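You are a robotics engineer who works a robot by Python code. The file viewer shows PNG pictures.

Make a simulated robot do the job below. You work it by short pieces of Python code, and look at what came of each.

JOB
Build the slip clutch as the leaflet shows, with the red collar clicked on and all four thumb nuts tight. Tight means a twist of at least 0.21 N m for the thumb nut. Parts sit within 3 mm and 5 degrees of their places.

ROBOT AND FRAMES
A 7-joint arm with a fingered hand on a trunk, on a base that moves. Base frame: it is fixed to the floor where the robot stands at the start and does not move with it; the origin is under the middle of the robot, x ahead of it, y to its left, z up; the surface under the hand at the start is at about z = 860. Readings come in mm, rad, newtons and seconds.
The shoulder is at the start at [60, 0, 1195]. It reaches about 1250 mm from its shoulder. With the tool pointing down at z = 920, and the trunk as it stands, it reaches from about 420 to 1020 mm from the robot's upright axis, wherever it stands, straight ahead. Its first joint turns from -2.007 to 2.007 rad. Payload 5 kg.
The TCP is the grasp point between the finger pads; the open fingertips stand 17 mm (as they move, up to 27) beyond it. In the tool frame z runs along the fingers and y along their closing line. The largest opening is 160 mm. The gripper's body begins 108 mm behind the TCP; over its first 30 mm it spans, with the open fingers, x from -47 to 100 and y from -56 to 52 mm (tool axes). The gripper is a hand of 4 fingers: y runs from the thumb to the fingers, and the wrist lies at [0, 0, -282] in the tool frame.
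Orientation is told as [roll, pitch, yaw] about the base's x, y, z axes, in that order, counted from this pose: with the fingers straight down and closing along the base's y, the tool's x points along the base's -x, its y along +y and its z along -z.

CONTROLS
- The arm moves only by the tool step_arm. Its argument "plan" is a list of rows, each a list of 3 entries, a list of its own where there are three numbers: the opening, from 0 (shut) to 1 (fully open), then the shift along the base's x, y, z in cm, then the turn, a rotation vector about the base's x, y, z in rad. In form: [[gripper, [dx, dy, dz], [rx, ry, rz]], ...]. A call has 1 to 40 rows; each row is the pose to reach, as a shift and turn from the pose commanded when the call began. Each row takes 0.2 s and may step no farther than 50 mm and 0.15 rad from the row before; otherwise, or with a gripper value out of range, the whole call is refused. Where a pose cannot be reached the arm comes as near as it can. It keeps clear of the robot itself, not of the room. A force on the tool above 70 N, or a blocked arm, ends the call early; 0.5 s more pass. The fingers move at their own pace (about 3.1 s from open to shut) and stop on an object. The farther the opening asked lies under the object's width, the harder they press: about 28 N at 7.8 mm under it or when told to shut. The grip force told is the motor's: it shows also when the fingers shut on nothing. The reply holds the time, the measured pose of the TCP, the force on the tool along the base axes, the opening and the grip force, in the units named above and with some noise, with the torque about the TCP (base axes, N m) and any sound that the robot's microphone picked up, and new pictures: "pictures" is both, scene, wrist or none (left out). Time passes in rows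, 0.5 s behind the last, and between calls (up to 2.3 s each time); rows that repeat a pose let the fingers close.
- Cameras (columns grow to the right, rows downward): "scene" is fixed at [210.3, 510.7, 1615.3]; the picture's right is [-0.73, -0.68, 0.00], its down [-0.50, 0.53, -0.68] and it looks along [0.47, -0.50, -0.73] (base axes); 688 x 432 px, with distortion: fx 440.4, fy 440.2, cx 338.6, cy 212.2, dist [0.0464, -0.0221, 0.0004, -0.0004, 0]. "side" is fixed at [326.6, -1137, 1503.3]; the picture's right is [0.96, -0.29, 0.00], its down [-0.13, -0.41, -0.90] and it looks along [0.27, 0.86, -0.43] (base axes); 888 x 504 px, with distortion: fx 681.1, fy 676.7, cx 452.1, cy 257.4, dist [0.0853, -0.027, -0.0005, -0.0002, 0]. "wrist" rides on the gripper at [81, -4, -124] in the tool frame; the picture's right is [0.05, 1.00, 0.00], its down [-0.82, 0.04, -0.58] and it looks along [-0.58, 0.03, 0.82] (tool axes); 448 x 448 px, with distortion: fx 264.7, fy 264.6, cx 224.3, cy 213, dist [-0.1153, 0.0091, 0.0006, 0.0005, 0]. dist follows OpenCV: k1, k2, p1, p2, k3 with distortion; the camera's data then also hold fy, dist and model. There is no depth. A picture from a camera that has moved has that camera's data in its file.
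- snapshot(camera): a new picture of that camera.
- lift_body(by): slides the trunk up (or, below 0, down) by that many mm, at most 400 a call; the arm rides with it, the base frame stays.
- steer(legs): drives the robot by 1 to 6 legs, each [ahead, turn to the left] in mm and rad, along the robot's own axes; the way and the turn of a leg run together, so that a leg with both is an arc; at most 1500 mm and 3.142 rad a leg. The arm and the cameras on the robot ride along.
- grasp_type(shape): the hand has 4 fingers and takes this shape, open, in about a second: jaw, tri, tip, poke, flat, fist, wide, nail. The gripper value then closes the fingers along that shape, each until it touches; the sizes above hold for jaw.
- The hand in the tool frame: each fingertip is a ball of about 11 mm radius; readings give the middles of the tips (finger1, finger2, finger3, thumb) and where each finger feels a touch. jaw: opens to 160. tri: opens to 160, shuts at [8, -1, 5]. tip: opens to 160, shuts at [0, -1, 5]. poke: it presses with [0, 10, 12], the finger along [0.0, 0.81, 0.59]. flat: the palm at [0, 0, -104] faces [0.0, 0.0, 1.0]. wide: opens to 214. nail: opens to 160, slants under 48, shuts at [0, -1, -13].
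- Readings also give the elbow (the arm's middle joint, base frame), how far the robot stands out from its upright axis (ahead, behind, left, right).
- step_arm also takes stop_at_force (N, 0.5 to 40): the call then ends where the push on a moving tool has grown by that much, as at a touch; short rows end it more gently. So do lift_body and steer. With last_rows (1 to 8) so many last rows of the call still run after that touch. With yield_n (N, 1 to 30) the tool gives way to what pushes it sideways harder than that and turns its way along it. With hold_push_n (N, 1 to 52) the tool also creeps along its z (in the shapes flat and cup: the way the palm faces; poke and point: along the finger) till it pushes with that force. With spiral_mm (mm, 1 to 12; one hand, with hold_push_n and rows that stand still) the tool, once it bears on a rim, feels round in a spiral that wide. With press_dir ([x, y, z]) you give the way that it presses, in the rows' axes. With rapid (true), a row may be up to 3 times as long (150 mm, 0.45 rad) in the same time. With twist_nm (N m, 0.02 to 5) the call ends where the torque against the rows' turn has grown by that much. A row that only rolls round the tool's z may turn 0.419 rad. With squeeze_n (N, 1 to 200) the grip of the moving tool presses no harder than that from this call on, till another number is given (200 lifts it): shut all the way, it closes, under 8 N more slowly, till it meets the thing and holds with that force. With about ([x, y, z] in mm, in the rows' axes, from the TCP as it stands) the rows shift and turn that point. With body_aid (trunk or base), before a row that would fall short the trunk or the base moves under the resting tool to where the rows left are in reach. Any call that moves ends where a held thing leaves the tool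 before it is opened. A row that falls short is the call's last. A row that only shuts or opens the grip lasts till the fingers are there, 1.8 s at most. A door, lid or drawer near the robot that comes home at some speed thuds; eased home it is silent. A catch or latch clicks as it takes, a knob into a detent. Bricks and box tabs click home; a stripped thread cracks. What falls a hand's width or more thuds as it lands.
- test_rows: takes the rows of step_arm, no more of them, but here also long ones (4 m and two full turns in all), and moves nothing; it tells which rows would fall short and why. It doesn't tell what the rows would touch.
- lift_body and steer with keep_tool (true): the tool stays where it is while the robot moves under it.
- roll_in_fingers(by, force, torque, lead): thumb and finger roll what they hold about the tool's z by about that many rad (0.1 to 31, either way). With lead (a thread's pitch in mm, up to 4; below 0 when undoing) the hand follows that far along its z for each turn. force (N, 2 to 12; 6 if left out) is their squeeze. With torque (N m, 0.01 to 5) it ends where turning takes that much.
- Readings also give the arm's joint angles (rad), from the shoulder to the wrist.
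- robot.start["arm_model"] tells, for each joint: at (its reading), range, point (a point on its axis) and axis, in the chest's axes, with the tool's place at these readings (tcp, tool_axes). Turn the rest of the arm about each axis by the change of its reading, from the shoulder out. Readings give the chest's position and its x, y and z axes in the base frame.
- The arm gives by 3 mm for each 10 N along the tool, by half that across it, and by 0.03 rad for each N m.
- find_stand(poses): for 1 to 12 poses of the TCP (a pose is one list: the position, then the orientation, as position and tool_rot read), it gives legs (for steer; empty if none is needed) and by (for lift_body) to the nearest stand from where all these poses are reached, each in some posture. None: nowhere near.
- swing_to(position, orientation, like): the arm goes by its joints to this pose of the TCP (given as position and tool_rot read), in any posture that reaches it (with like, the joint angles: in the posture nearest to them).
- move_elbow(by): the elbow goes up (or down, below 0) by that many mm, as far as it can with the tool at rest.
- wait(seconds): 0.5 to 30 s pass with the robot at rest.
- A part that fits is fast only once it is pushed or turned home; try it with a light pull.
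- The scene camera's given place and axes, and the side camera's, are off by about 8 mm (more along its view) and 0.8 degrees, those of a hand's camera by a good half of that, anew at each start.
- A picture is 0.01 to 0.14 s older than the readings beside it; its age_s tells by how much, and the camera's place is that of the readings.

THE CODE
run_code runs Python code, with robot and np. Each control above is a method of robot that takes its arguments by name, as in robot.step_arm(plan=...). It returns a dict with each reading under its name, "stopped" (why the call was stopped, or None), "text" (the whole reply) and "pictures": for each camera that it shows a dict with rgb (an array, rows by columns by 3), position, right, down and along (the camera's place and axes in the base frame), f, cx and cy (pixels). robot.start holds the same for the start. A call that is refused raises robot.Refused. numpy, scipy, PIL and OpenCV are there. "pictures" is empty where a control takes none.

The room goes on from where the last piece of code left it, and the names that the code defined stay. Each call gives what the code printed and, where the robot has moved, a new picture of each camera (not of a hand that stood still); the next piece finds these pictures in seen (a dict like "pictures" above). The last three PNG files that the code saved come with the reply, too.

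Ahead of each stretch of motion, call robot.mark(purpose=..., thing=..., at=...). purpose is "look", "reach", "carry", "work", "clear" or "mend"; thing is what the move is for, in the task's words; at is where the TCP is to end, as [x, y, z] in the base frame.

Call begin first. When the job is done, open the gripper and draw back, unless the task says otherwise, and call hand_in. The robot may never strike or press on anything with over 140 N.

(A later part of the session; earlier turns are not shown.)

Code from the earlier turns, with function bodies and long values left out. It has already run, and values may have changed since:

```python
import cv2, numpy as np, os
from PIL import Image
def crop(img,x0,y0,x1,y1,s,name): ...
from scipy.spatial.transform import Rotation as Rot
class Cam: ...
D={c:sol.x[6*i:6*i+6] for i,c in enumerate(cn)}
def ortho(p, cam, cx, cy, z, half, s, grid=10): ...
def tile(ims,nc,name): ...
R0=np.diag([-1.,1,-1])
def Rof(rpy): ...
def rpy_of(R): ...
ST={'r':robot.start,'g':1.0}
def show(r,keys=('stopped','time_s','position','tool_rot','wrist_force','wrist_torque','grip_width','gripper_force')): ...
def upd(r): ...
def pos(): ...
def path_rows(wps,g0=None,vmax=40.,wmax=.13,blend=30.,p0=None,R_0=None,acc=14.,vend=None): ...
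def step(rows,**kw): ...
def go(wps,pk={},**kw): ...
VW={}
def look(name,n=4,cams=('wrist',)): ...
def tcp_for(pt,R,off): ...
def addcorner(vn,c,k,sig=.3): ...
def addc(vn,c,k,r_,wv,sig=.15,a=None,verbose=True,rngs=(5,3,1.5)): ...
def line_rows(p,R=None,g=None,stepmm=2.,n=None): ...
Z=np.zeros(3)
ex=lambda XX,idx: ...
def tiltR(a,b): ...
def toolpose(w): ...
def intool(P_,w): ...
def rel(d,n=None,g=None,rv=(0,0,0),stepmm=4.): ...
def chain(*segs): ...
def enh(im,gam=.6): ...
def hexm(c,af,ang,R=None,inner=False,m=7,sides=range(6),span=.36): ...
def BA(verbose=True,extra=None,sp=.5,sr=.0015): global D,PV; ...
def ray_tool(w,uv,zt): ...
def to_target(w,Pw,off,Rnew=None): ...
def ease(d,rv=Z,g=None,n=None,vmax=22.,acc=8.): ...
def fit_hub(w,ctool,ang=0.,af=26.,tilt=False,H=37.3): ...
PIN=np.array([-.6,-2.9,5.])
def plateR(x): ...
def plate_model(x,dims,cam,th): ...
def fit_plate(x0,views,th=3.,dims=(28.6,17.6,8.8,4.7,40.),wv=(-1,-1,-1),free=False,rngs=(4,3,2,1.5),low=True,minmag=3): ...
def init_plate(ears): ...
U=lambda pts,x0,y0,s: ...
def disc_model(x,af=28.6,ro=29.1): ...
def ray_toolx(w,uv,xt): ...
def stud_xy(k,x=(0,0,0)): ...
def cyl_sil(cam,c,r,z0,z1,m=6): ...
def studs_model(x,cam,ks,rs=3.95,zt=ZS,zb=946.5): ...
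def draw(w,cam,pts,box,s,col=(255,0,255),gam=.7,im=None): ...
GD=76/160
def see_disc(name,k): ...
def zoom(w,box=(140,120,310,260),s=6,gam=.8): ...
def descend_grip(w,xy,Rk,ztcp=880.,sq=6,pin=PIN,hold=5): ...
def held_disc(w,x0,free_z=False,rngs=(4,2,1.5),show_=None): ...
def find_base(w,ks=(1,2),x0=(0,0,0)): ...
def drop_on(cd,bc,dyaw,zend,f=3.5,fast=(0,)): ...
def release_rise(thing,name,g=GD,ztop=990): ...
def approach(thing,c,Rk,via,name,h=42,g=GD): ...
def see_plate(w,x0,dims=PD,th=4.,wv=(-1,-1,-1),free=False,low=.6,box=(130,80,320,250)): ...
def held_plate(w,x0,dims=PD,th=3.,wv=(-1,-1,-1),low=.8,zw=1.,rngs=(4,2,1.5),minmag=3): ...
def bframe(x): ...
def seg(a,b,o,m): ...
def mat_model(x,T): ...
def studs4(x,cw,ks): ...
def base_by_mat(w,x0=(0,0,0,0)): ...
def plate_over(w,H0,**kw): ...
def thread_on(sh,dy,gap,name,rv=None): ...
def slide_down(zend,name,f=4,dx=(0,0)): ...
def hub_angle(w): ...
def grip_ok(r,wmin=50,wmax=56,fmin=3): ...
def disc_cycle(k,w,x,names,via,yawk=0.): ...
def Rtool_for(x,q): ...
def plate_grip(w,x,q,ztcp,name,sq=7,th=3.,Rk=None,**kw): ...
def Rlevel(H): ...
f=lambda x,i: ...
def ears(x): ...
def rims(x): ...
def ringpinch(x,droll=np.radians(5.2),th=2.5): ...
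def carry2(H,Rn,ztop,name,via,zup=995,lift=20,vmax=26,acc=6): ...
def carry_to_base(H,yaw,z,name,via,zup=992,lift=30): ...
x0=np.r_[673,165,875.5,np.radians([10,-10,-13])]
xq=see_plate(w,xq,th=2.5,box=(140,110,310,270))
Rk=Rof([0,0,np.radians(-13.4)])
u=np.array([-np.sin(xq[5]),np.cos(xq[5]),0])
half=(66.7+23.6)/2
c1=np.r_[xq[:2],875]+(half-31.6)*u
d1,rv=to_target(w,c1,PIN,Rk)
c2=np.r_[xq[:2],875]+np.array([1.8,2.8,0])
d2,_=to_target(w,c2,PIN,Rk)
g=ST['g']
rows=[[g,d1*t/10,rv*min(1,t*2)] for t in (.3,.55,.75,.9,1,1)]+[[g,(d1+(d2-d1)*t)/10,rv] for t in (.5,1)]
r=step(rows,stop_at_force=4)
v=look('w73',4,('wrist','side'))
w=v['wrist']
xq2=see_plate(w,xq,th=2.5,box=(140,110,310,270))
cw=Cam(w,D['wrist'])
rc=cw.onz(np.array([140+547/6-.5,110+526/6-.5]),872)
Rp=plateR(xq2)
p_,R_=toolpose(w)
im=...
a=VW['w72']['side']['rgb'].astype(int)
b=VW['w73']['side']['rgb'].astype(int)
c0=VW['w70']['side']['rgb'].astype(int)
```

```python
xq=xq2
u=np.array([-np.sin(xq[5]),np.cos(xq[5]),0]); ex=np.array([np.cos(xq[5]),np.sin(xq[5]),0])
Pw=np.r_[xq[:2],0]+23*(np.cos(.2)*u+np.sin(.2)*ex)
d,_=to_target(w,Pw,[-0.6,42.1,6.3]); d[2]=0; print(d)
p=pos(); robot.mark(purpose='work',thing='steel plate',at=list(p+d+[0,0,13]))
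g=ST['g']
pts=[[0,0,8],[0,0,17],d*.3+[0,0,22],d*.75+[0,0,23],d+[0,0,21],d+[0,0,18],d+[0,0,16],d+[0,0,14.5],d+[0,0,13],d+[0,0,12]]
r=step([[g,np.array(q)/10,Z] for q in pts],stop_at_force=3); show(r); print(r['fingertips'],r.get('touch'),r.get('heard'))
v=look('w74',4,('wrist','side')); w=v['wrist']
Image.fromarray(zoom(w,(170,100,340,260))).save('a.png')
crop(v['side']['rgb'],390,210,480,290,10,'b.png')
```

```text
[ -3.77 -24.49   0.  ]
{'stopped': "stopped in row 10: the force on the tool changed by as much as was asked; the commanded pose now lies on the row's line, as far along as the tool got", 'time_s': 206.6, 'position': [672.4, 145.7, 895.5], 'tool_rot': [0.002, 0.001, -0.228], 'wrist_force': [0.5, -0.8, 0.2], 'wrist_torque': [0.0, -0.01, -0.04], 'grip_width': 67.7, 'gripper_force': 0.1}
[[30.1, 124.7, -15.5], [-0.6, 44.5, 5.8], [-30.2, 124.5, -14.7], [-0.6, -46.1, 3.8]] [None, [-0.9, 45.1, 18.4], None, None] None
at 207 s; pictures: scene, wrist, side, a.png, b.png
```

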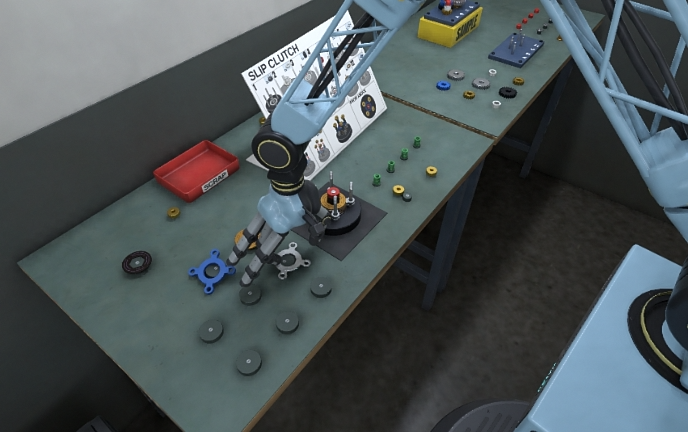

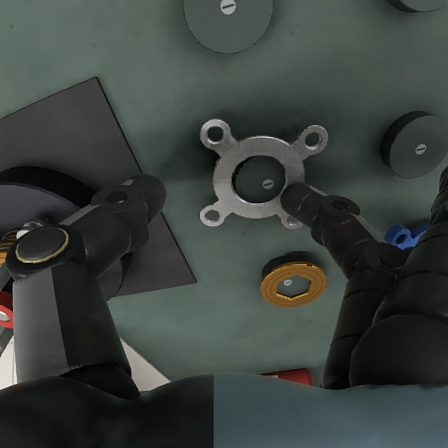

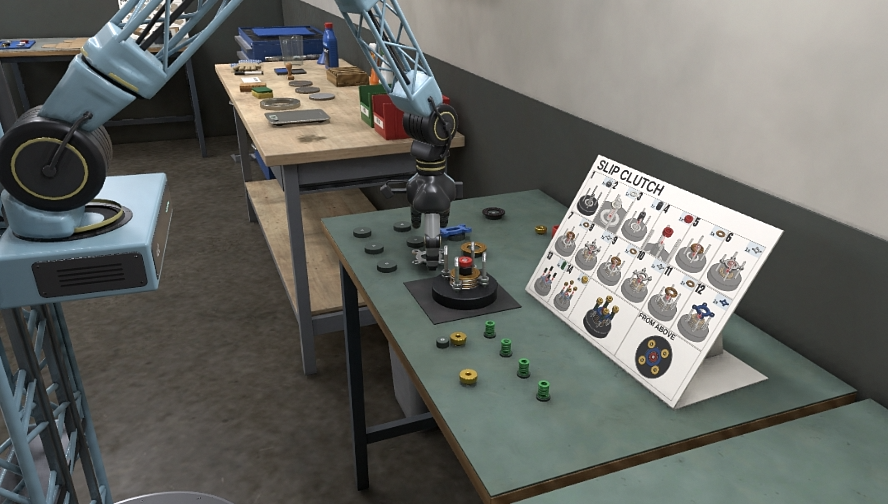

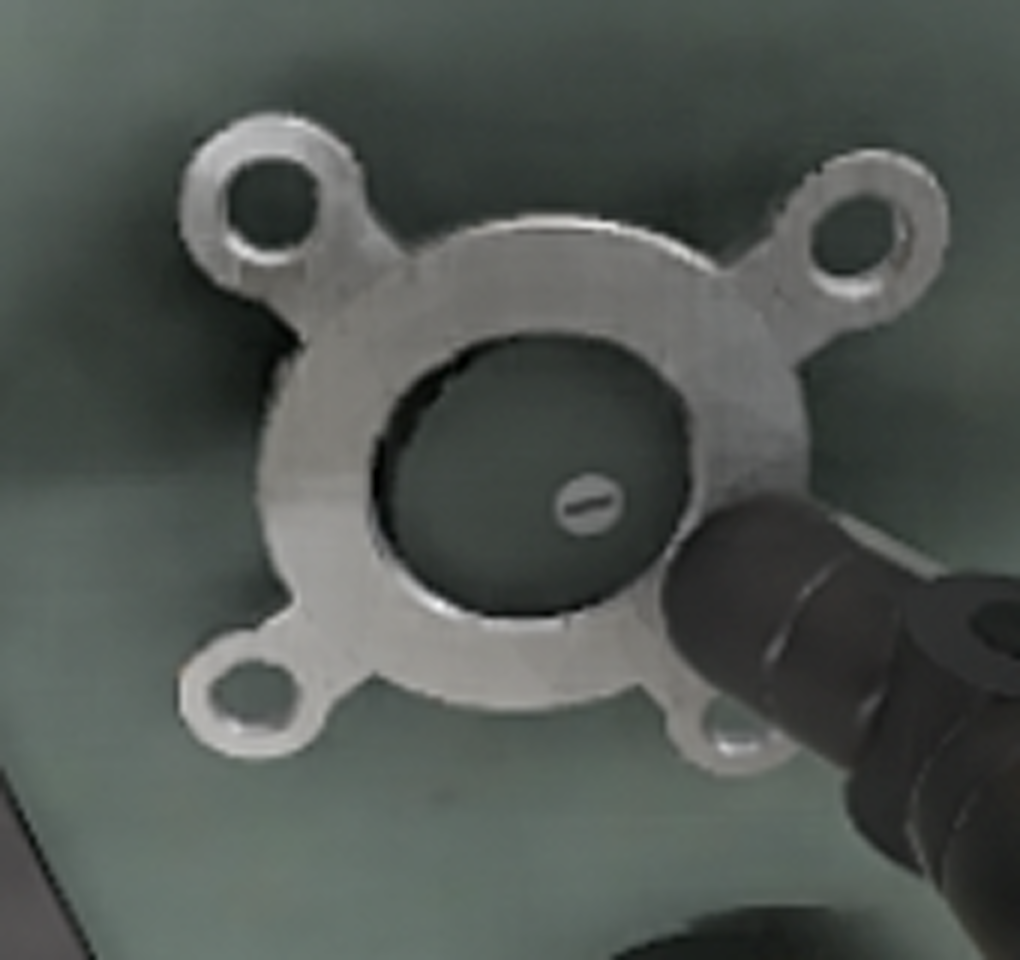

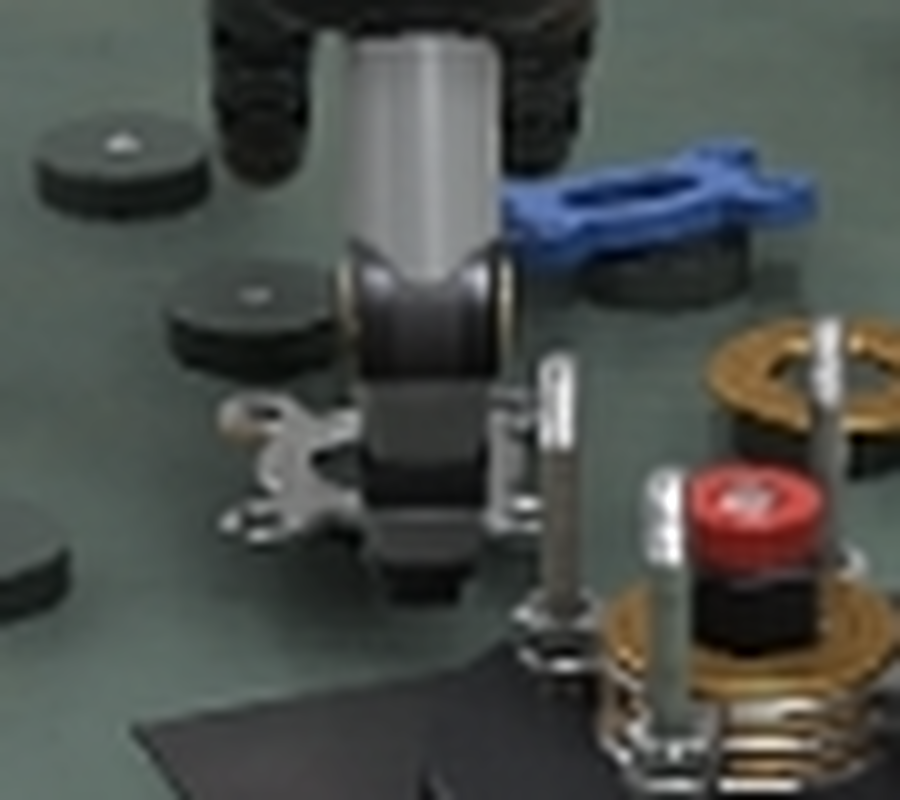

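```python
xl=see_plate(w,np.r_[672.4,165,877,0,0,xq[5]],th=3,box=(170,100,340,260))
dr=np.array([4.2,4.2,0])
Rk=Rof([0,0,np.radians(-7)])
c=np.r_[xl[:2]+dr[:2]*.7,875]
d,rv=to_target(w,c,PIN,Rk); d[2]=881.2-pos()[2]; print(d,rv)
g=ST['g']; pr=np.array([0,0,-.7]); dh=np.r_[d[:2],0]
rows=[[g,pr/10,Z]]+[[g,(pr+dr*t)/10,Z] for t in (.33,.67,1,1)]+[[g,(dr+[0,0,3])/10,Z],[GD,(dr+(dh-dr)*.3+[0,0,7])/10,rv*.3],[GD,(dr+(dh-dr)*.7+[0,0,7])/10,rv*.7],[GD,(dh+[0,0,3])/10,rv],[GD,(dh+[0,0,-5])/10,rv],[GD,(dh+[0,0,-11])/10,rv],[GD,d/10,rv]]
r=step(rows); show(r); print(r['fingertips'],r.get('touch'),r.get('heard'))
v=look('w75',4,('wrist','side')); w=v['wrist']
Image.fromarray(zoom(w,(140,110,310,270))).save('c.png')
xl2=see_plate(w,np.r_[c[:2],877,0,0,xl[5]],th=3,box=(140,110,310,270)); print(intool(xl2[:3],w))
crop(v['side']['rgb'],390,210,480,290,10,'b.png')
```

```text
plate [672.01 165.86 874.92] [ -0.53  -0.12 -13.29] [] 0.22 122
[  3.6   25.83 -14.3 ] [-0.   -0.    0.11]
{'stopped': None, 'time_s': 209.3, 'position': [674.4, 171.9, 878.9], 'tool_rot': [0.0, -0.004, -0.123], 'wrist_force': [0.3, -0.4, -0.1], 'wrist_torque': [0.03, 0.06, -0.02], 'grip_width': 75.9, 'gripper_force': 0.1}
[[30.1, 124.7, -15.5], [0.2, 49.3, 6.2], [-30.2, 124.5, -14.7], [-0.5, -50.3, 3.7]] None None
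plate [675.22 166.24 873.63] [  4.84  -7.34 -12.38] [] 0.32 75
[-0.52 -4.94  5.02]
at 209 s; pictures: scene, wrist, side, c.png, a.png, b.png
```

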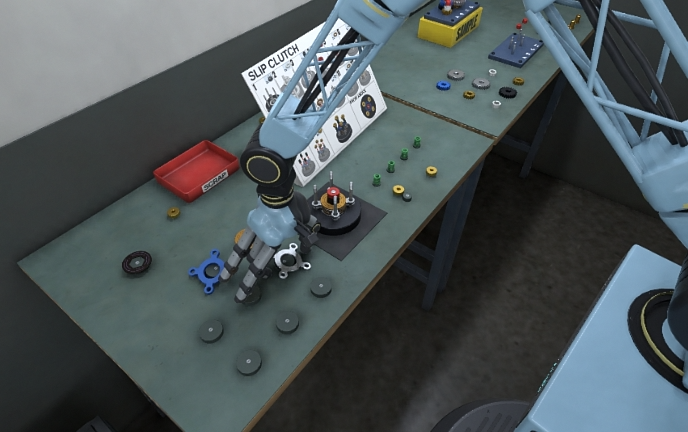

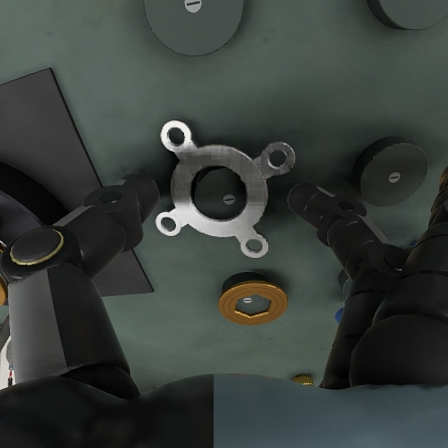

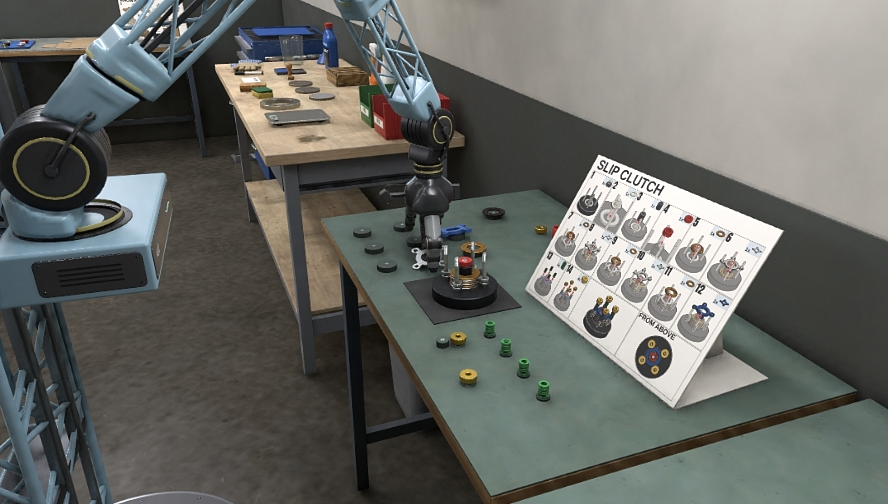

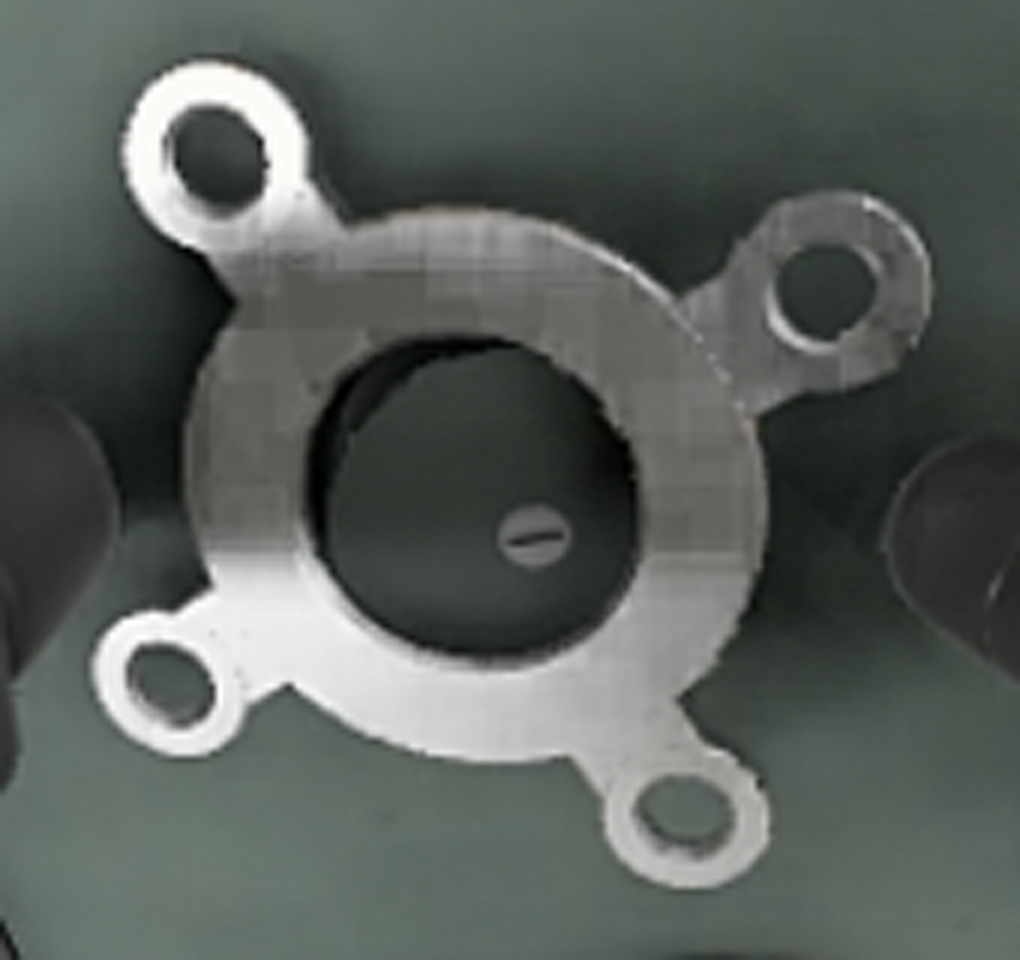

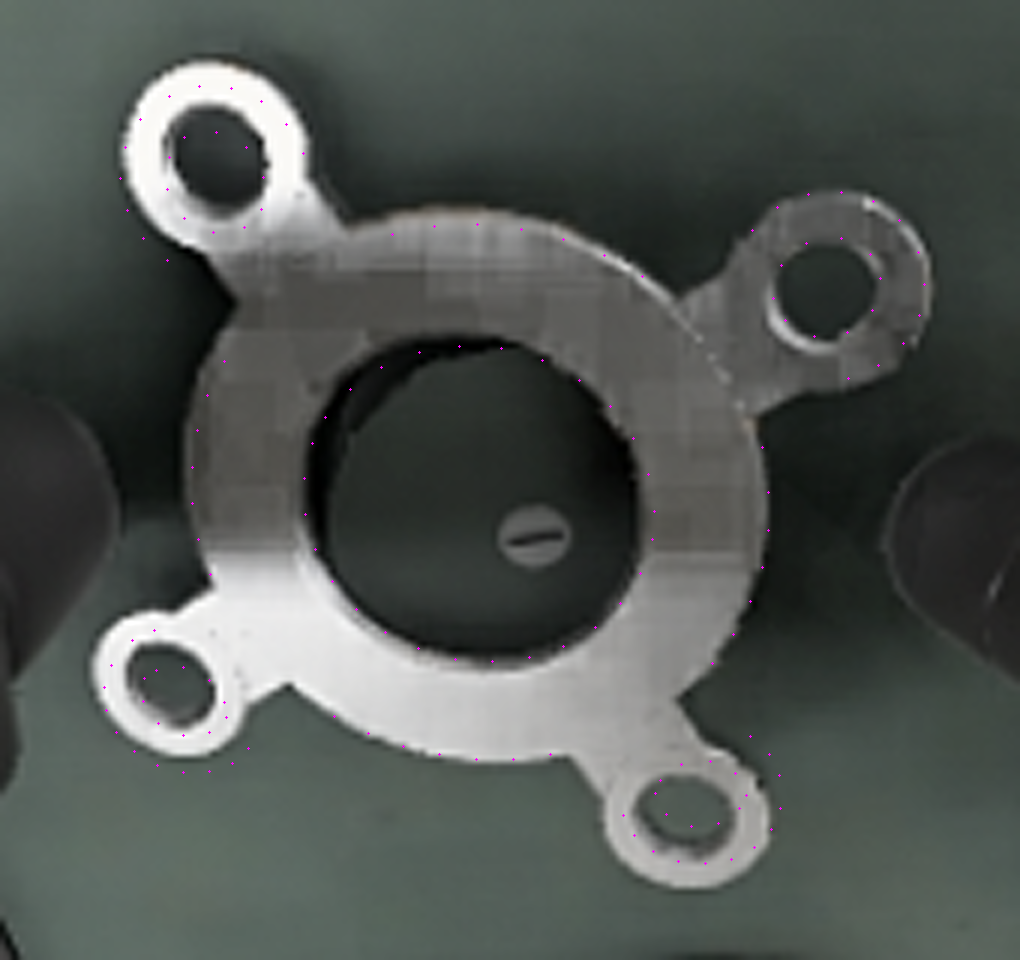

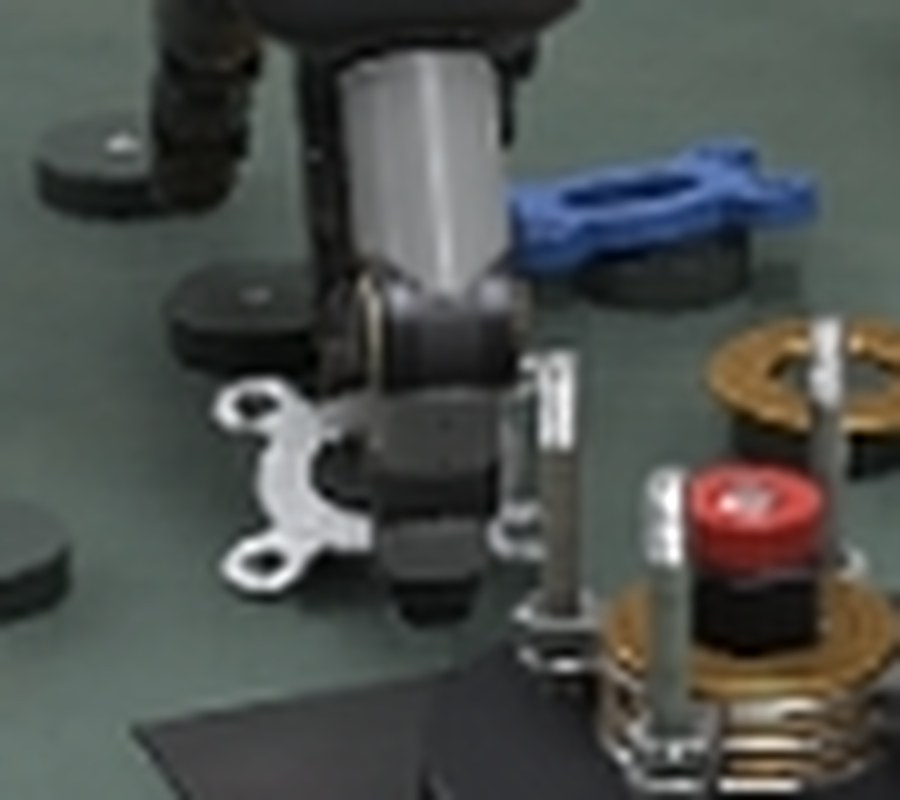

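```python
xq=see_plate(w,np.r_[673.3,165.3,876,np.radians([10.3,-9.6,-13.3])],th=3.5,box=(140,110,310,270))
def tiltpinch(x,phi,fp=.75,roll=None,th=3.5):
    """closing line at plate angle phi (tool y points there); fp: share of the tilt about the closing line that the hand takes"""
    Rp=plateR(x); yv=Rp@np.array([np.cos(phi),np.sin(phi),0]); yaw=np.arctan2(yv[1],yv[0])-np.pi/2
    Rz=Rot.from_rotvec([0,0,yaw]).as_matrix(); t=Rz.T@np.r_[x[3],x[4],0]
    rl=t[0] if roll is None else roll
    print('yaw',np.degrees(yaw),'tilt in hand axes',np.degrees(t))
    return Rz@Rot.from_rotvec([rl,t[1]*fp,0]).as_matrix()@R0, x[:3]-Rp[:,2]*th/2
Rk,M=tiltpinch(xq,np.radians(169.5),roll=np.radians(-1.3)); print(rpy_of(Rk),M)
M0=np.r_[M[:2],874.2]; tc=tcp_for(M0,Rk,PIN); print(tc)
for nm,o in dict(f=(0,36,5.8),t=(0,-41,4.2),s1=(30,123,-15),s2=(-30,123,-15),s1b=(30,96,4),s2b=(-30,96,4),cam=(100,-4,-108)).items(): print(nm,(tc+Rk@np.array(o)).round(1))
hov=tc-Rk[:,2]*36; p=pos()
rows=path_rows([(p+[0,0,26],None,GD),(np.r_[(p[:2]+hov[:2])/2,917],Rof([0,0,.5]),GD),(hov,Rk,GD)],blend=20,vmax=30); print(len(rows))
print(robot.test_rows(plan=rows)['text'])
```

```text
plate [673.18 165.45 875.65] [ 10.17  -9.29 -13.31] [] 0.26 128
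yaw 65.6913331371729 tilt in hand axes [ -4.28 -13.1    0.  ]
[-0.02 -0.17  1.15] [673.46 165.76 873.95]
[670.12 165.69 878.96]
f [637.9 181.4 872.4]
t [707.8 149.4 875.7]
s1 [544.7 187.4 885.8]
s2 [568.9 241.3 896.1]
s1b [571.  179.  867.7]
s2b [595.2 232.9 878. ]
cam [623.6  58.4 968.4]
12
every row is in reach
fingertips at the last pose, as now bent (base frame): [[541.0, 183.0, 922.0], [624.0, 181.0, 908.0], [565.0, 237.0, 932.0], [714.0, 140.0, 913.0]]
at 209 s; pictures: scene, wrist, side, a.png
```

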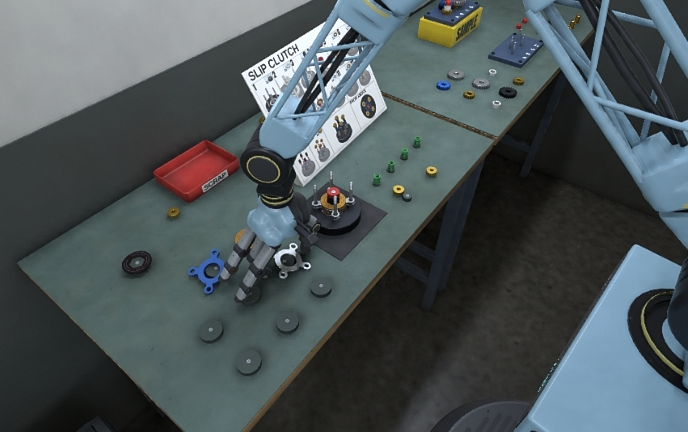

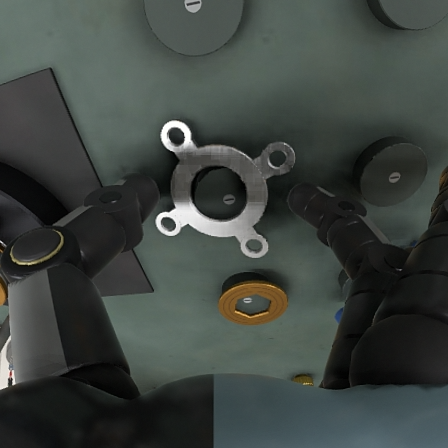

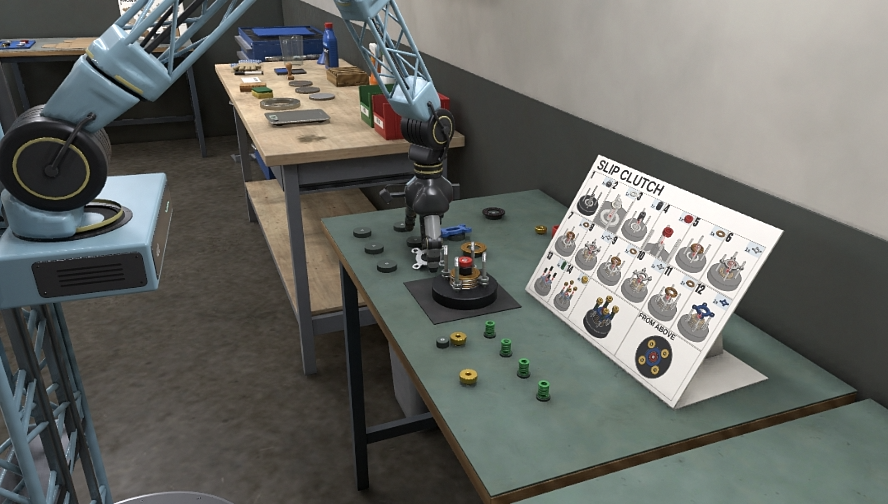

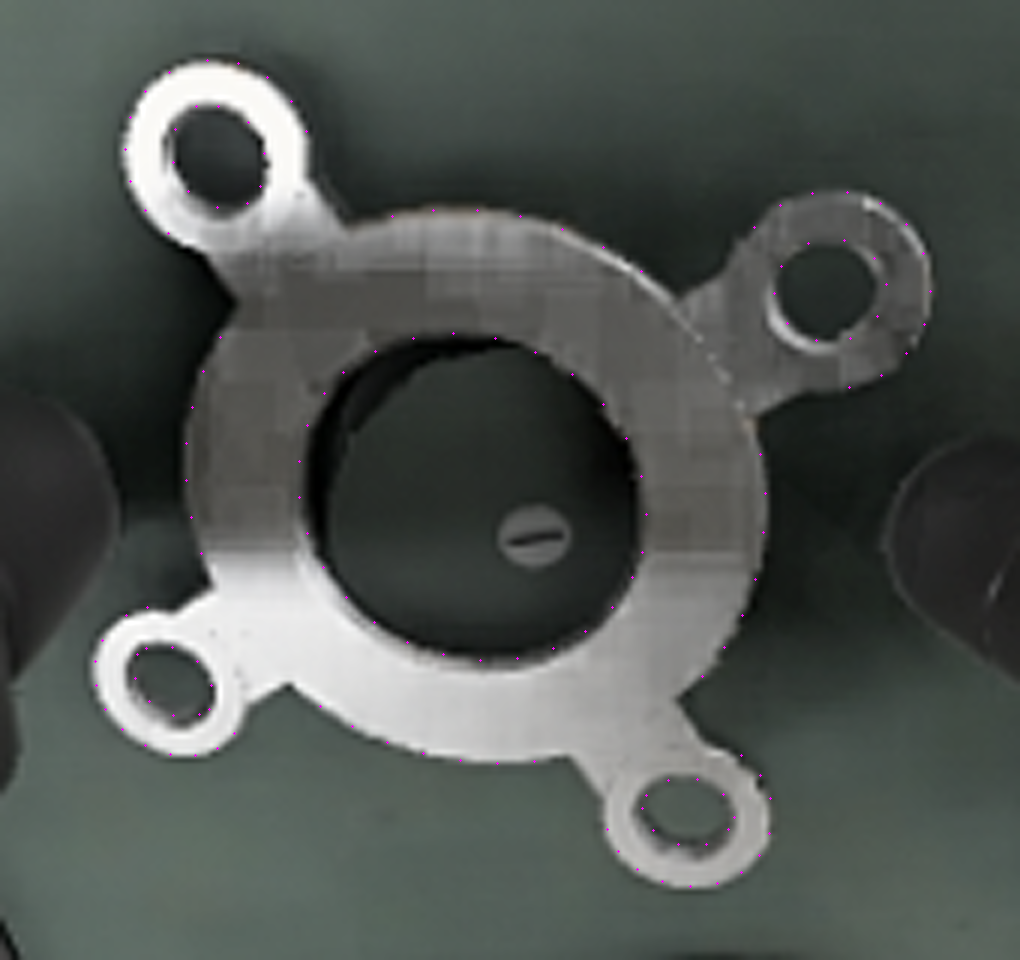

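```python
robot.mark(purpose='reach',thing='steel plate',at=list(tc))
hov=tc-Rk[:,2]*30; p=pos()
r=go([(p+[0,0,26],None,GD),(np.r_[(p[:2]+hov[:2])/2,912],Rof([0,-.08,.5]),GD),(hov,Rk,72/160)],pk=dict(blend=14,vmax=28)); r=upd(robot.wait(seconds=.5)); show(r)
v=look('w76',4,('wrist','side')); w=v['wrist']
xq3=see_plate(w,xq,th=3.5,box=(140,90,310,250))
```

```text
{'stopped': None, 'time_s': 212.7, 'position': [668.4, 161.1, 908.7], 'tool_rot': [-0.026, -0.17, 1.141], 'wrist_force': [-0.7, 0.3, -0.1], 'wrist_torque': [0.0, -0.02, 0.02], 'grip_width': 72.3, 'gripper_force': 0.3}
plate [675.34 168.26 874.73] [ 10.53  -9.69 -13.28] [] 0.21 131
at 213 s; pictures: scene, wrist, side, a.png
```

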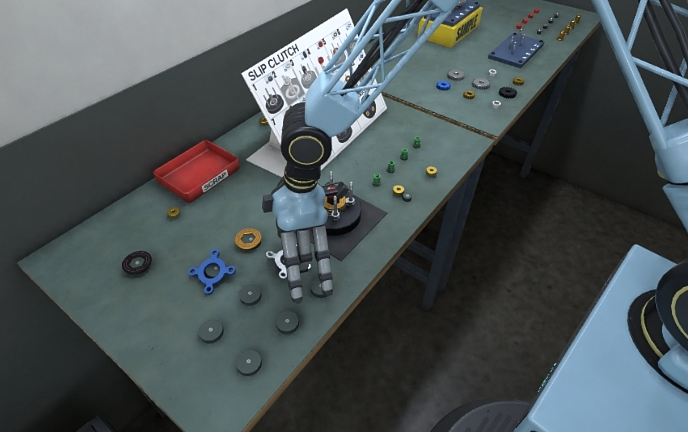

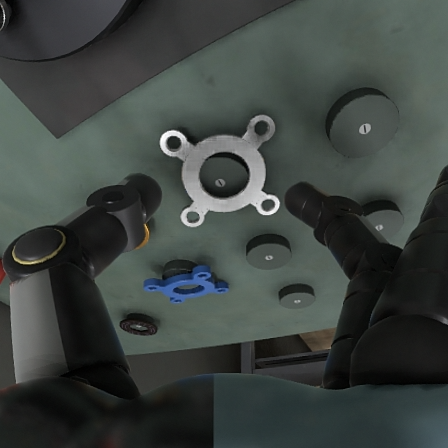

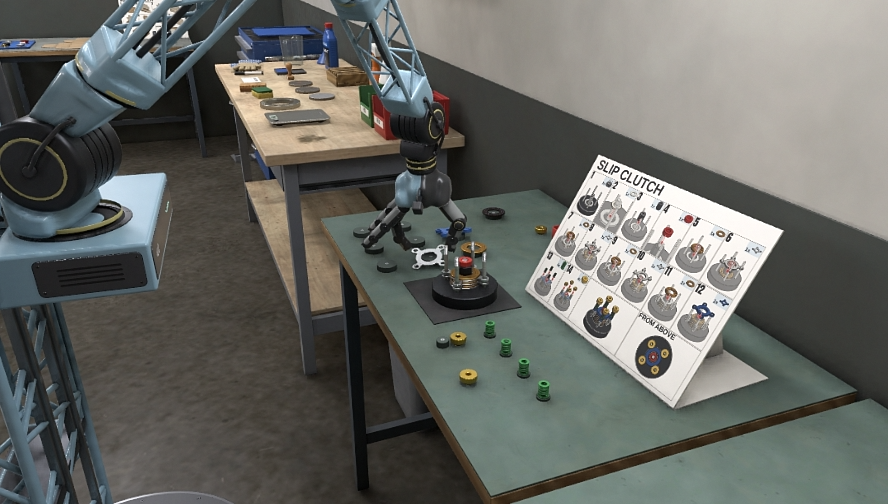

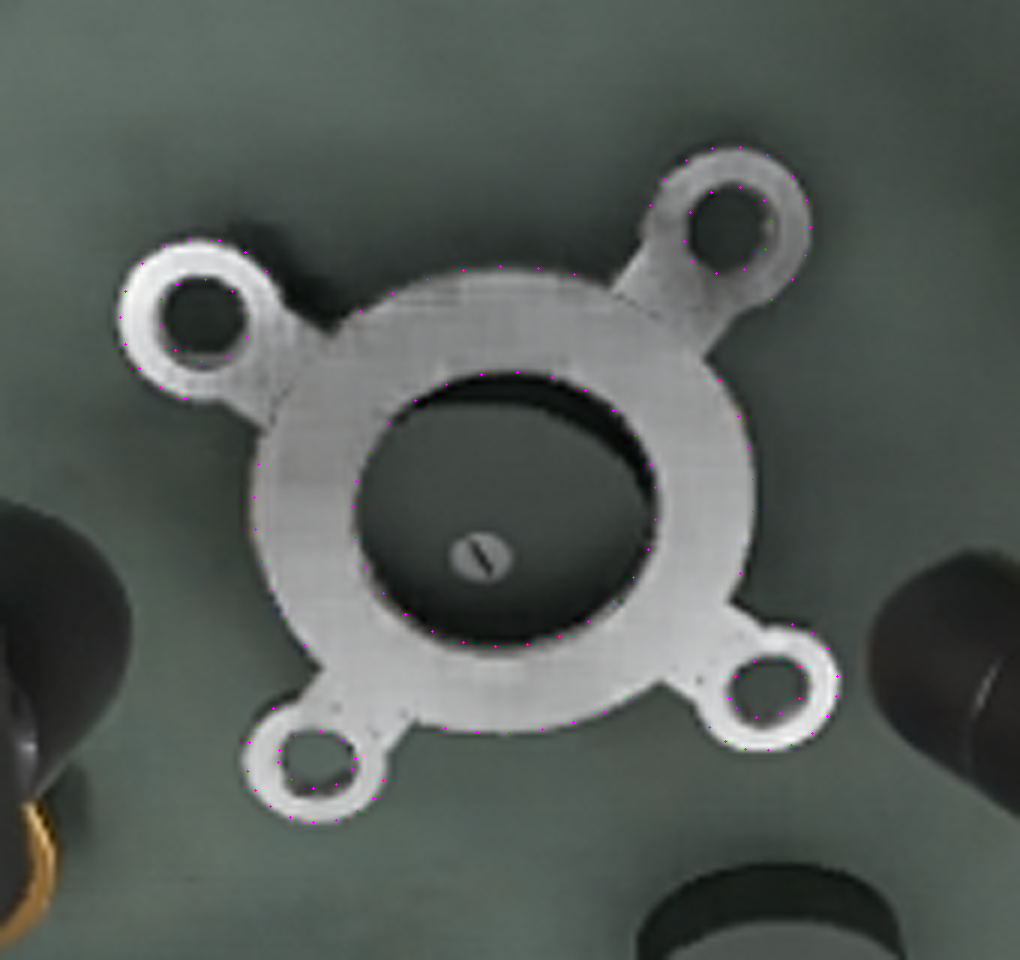

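```python
Rk,M=tiltpinch(xq3,np.radians(169.5),roll=np.radians(-1.3))
p_,R_=toolpose(w); d,rv=to_target(w,M,PIN,Rk); print(M,d,p_,pos())
k=(877.6-pos()[2]-d[2])/Rk[2,2]; d=d+Rk[:,2]*k; print(k,d)
dz=Rk[:,2]
rows=chain(ease(d-5*dz,rv,acc=6,vmax=9),rel(5*dz,4))
r=step(rows,stop_at_force=3); show(r); print(r['fingertips'],r.get('touch'))
v=look('w77',4,('wrist',)); w=v['wrist']
xq4=see_plate(w,xq3,th=3.5,box=(140,110,310,270)); Rp=plateR(xq4)
ph=np.radians(169.5)
for s in (-1,0,1): print('rim top',s,intool(xq4[:3]+s*28.5*Rp@np.array([np.cos(ph),np.sin(ph),0]),w))
```

```text
yaw 65.67525671753803 tilt in hand axes [ -4.49 -13.59   0.  ]
[675.64 168.58 873.04] [  2.93   6.53 -29.73] [669.36 161.95 907.52] [668.4 161.1 908.7]
1.388386206849147 [  3.05   6.75 -31.1 ]
{'stopped': "stopped in row 8: the force on the tool changed by as much as was asked; the commanded pose now lies on the row's line, as far along as the tool got", 'time_s': 215.2, 'position': [671.9, 167.3, 879.6], 'tool_rot': [-0.019, -0.174, 1.15], 'wrist_force': [-0.2, -1.1, -0.7], 'wrist_torque': [-0.01, 0.05, 0.02], 'grip_width': 72.4, 'gripper_force': 0.0}
[[29.9, 124.0, -13.6], [-0.1, 47.3, 6.5], [-29.9, 124.8, -15.1], [0.5, -48.3, 4.4]] [None, [6.1, 48.4, 19.2], None, None]
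plate [675.96 168.18 874.45] [ 10.62  -9.97 -13.36] [] 0.27 122
rim top -1 [ -1.44 -30.76   2.51]
rim top 0 [-1.17 -2.32  4.38]
rim top 1 [-0.9  26.12  6.25]
at 215 s; pictures: scene, wrist, side, a.png
```

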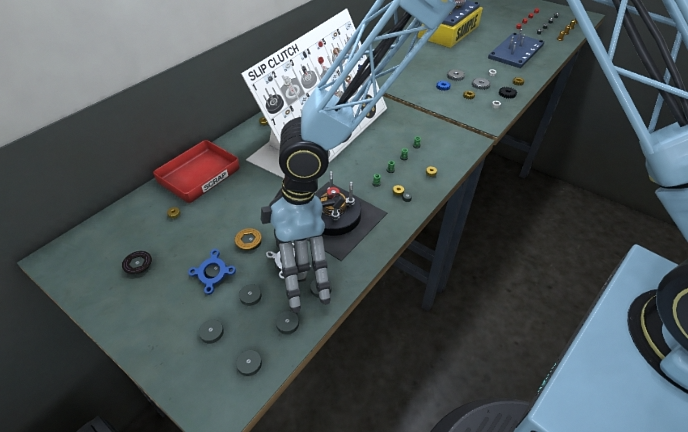

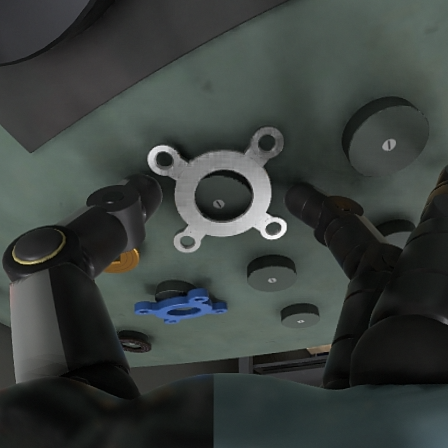

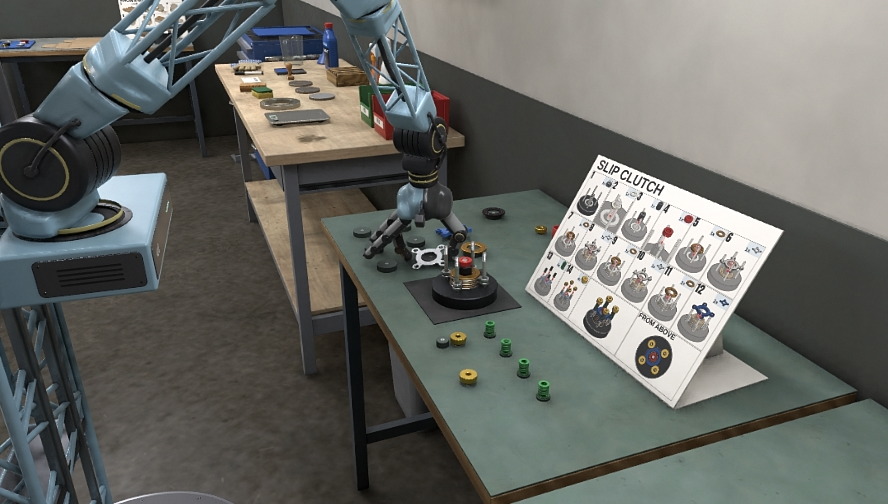

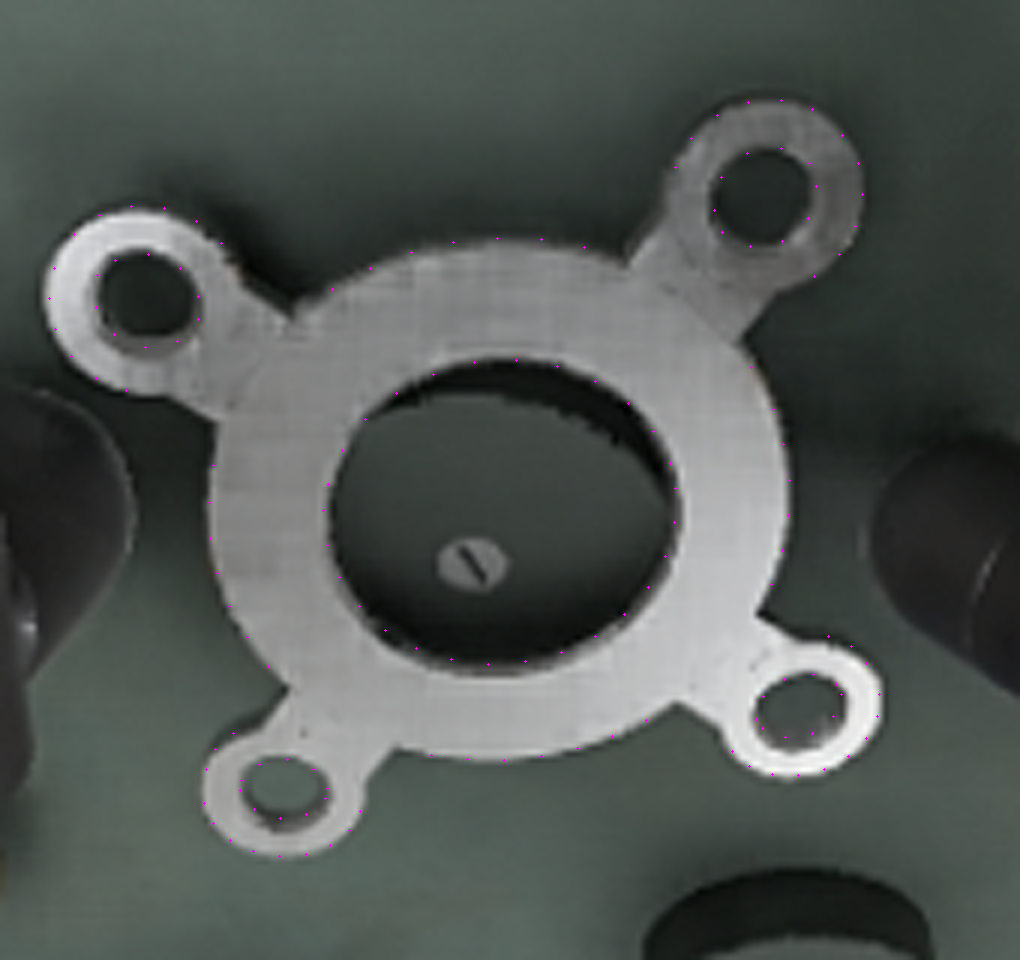

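```python
r=step([[0,Z,Z]]*5,squeeze_n=7); show(r); print(r['fingertips'],r.get('touch'),r.get('heard'))
v=look('w78',4,('wrist',)); w=v['wrist']; p_,R_=toolpose(w)
Rrel=(R_@R0).T@plateR(xq4)@Rot.from_rotvec([0,0,np.pi/2]).as_matrix(); e_=Rot.from_matrix(Rrel).as_rotvec(); print(np.degrees(e_))
H0,Rp,cp,pts=held_plate(w,np.r_[intool(xq4[:3],w),e_],zw=.05,th=3.5,low=.6,rngs=(6,4,2,1.5))
Image.fromarray(draw(w,Cam(w,D['wrist']),pts,np.array([140,110,310,270]),6)).save('a.png')
```

```text
{'stopped': None, 'time_s': 217.7, 'position': [669.7, 168.2, 881.8], 'tool_rot': [-0.015, -0.174, 1.146], 'wrist_force': [-3.3, 1.2, 0.5], 'wrist_torque': [0.02, 0.15, -0.13], 'grip_width': 53.0, 'gripper_force': 6.9}
[[29.9, 109.5, -3.4], [0.1, 36.6, 5.9], [-29.8, 102.2, 2.5], [0.4, -40.0, 4.7]] [[32.1, 103.2, 2.0], [1.3, 28.2, 7.7], None, [-0.6, -28.9, 5.1]] None
[-4.18 -3.51 11.49]
held [-0.77 -2.37  4.48] [-3.87 -3.28 12.27] 0.26 128
at 218 s; pictures: scene, wrist, side, a.png
```

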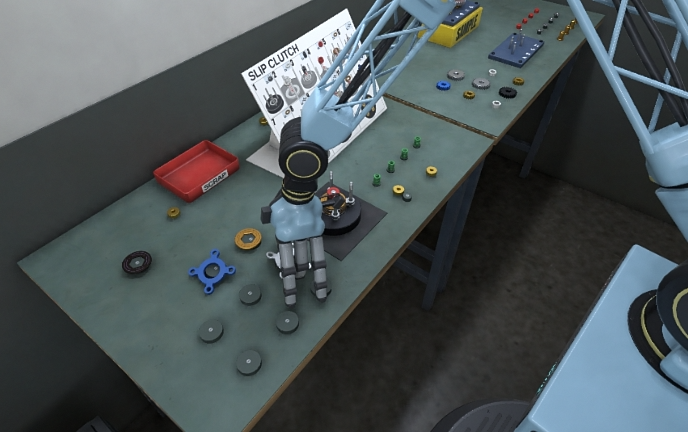

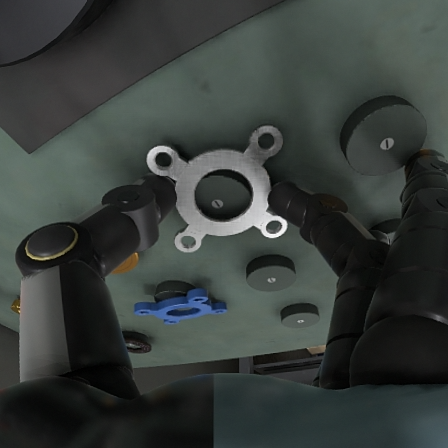

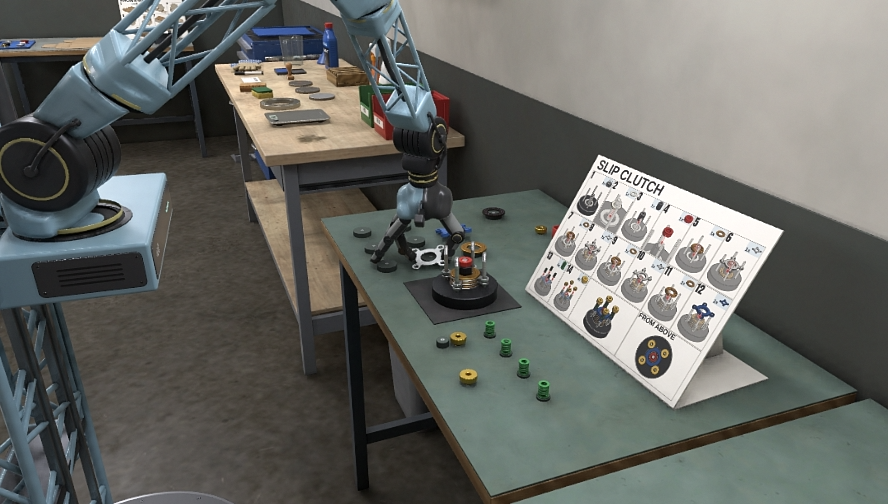

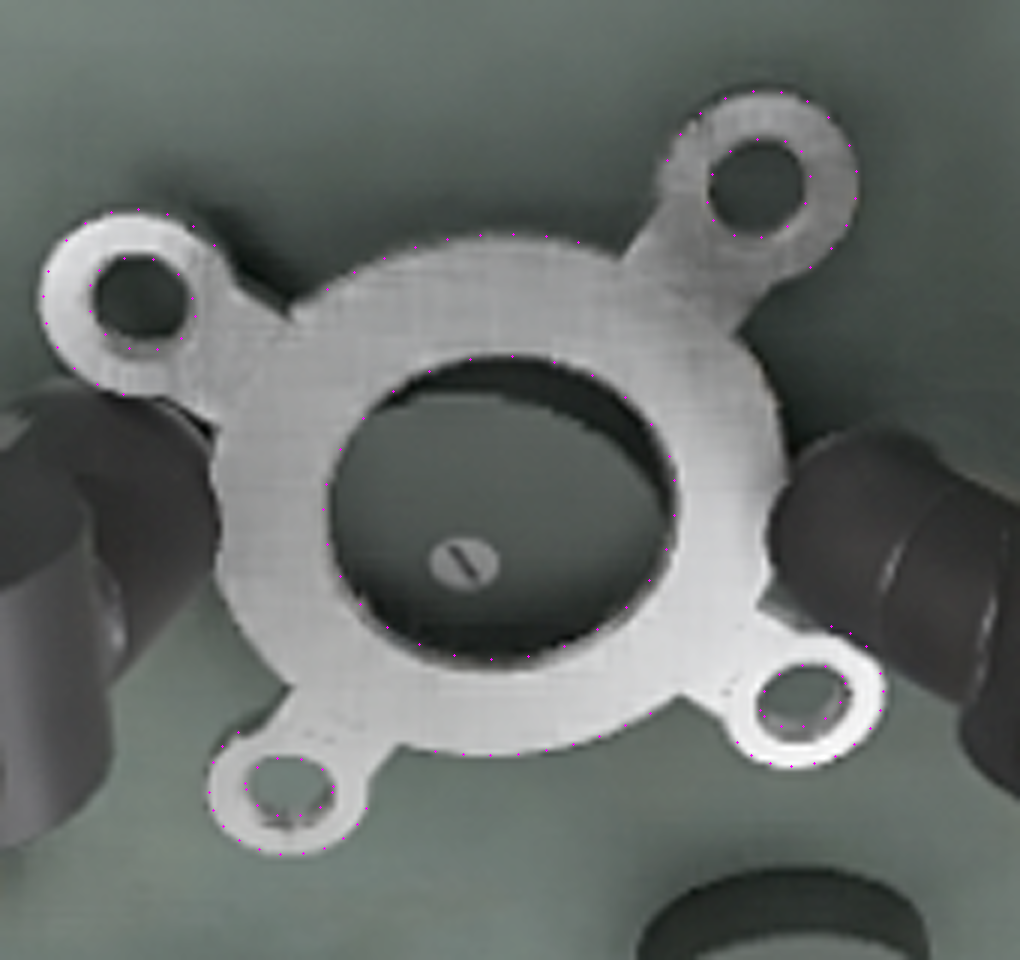

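```python
cw=Cam(w,D['wrist']); rc=cw.onz(np.array([140+465/6-.5,110+564/6-.5]),872); print('rest',rc,'plate',cp)
Rn=Rot.from_rotvec(-np.array([*(Rot.from_matrix(Rp@Rot.from_rotvec([0,0,-np.arctan2(Rp[1,0]-Rp[0,1],Rp[0,0]+Rp[1,1])]).as_matrix()).as_rotvec()[:2]),0])).as_matrix()@R_
d,rv=to_target(w,np.r_[rc[:2],cp[2]+11],H0[:3],Rn); print(d,rv,rpy_of(Rn))
robot.mark(purpose='carry',thing='steel plate',at=list(pos()+d))
rows=[[0,np.array([d[0]*a,d[1]*a,d[2]*b])/10,rv*a] for a,b in ((0,.2),(.15,.45),(.4,.7),(.7,.9),(.92,1),(1,1))]
r=step(rows,squeeze_n=7); show(r); print(r['fingertips'],r.get('touch'),r.get('heard'))
v=look('w79',4,('wrist',)); w=v['wrist']
H1,Rp,cp,pts=held_plate(w,H0,zw=.05,th=3.5,low=.6,rngs=(6,4,2,1.5)); print(Rp[:,2],cp)
Image.fromarray(draw(w,Cam(w,D['wrist']),pts,np.array([140,110,310,270]),6)).save('a.png')
```

```text
rest [680.28 174.06 872.  ] plate [673.45 167.55 875.11]
[ 7.59  7.29 11.42] [-0.17  0.17  0.  ] [0.07 0.06 1.14]
{'stopped': None, 'time_s': 219.3, 'position': [680.0, 174.3, 891.9], 'tool_rot': [0.066, 0.051, 1.147], 'wrist_force': [0.0, -0.4, -0.3], 'wrist_torque': [0.01, 0.0, 0.02], 'grip_width': 52.9, 'gripper_force': 6.9}
[[29.7, 98.6, 2.9], [0.1, 36.6, 5.9], [-30.1, 94.8, 4.7], [0.4, -40.0, 4.7]] [None, [0.9, 29.1, 8.1], None, [-0.7, -29.1, 4.7]] None
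held [-0.7  -2.26  4.66] [-4.2  -3.96 12.24] 0.29 122
[-0.01 -0.01  1.  ] [681.05 175.18 887.11]
at 219 s; pictures: scene, wrist, side, a.png
```

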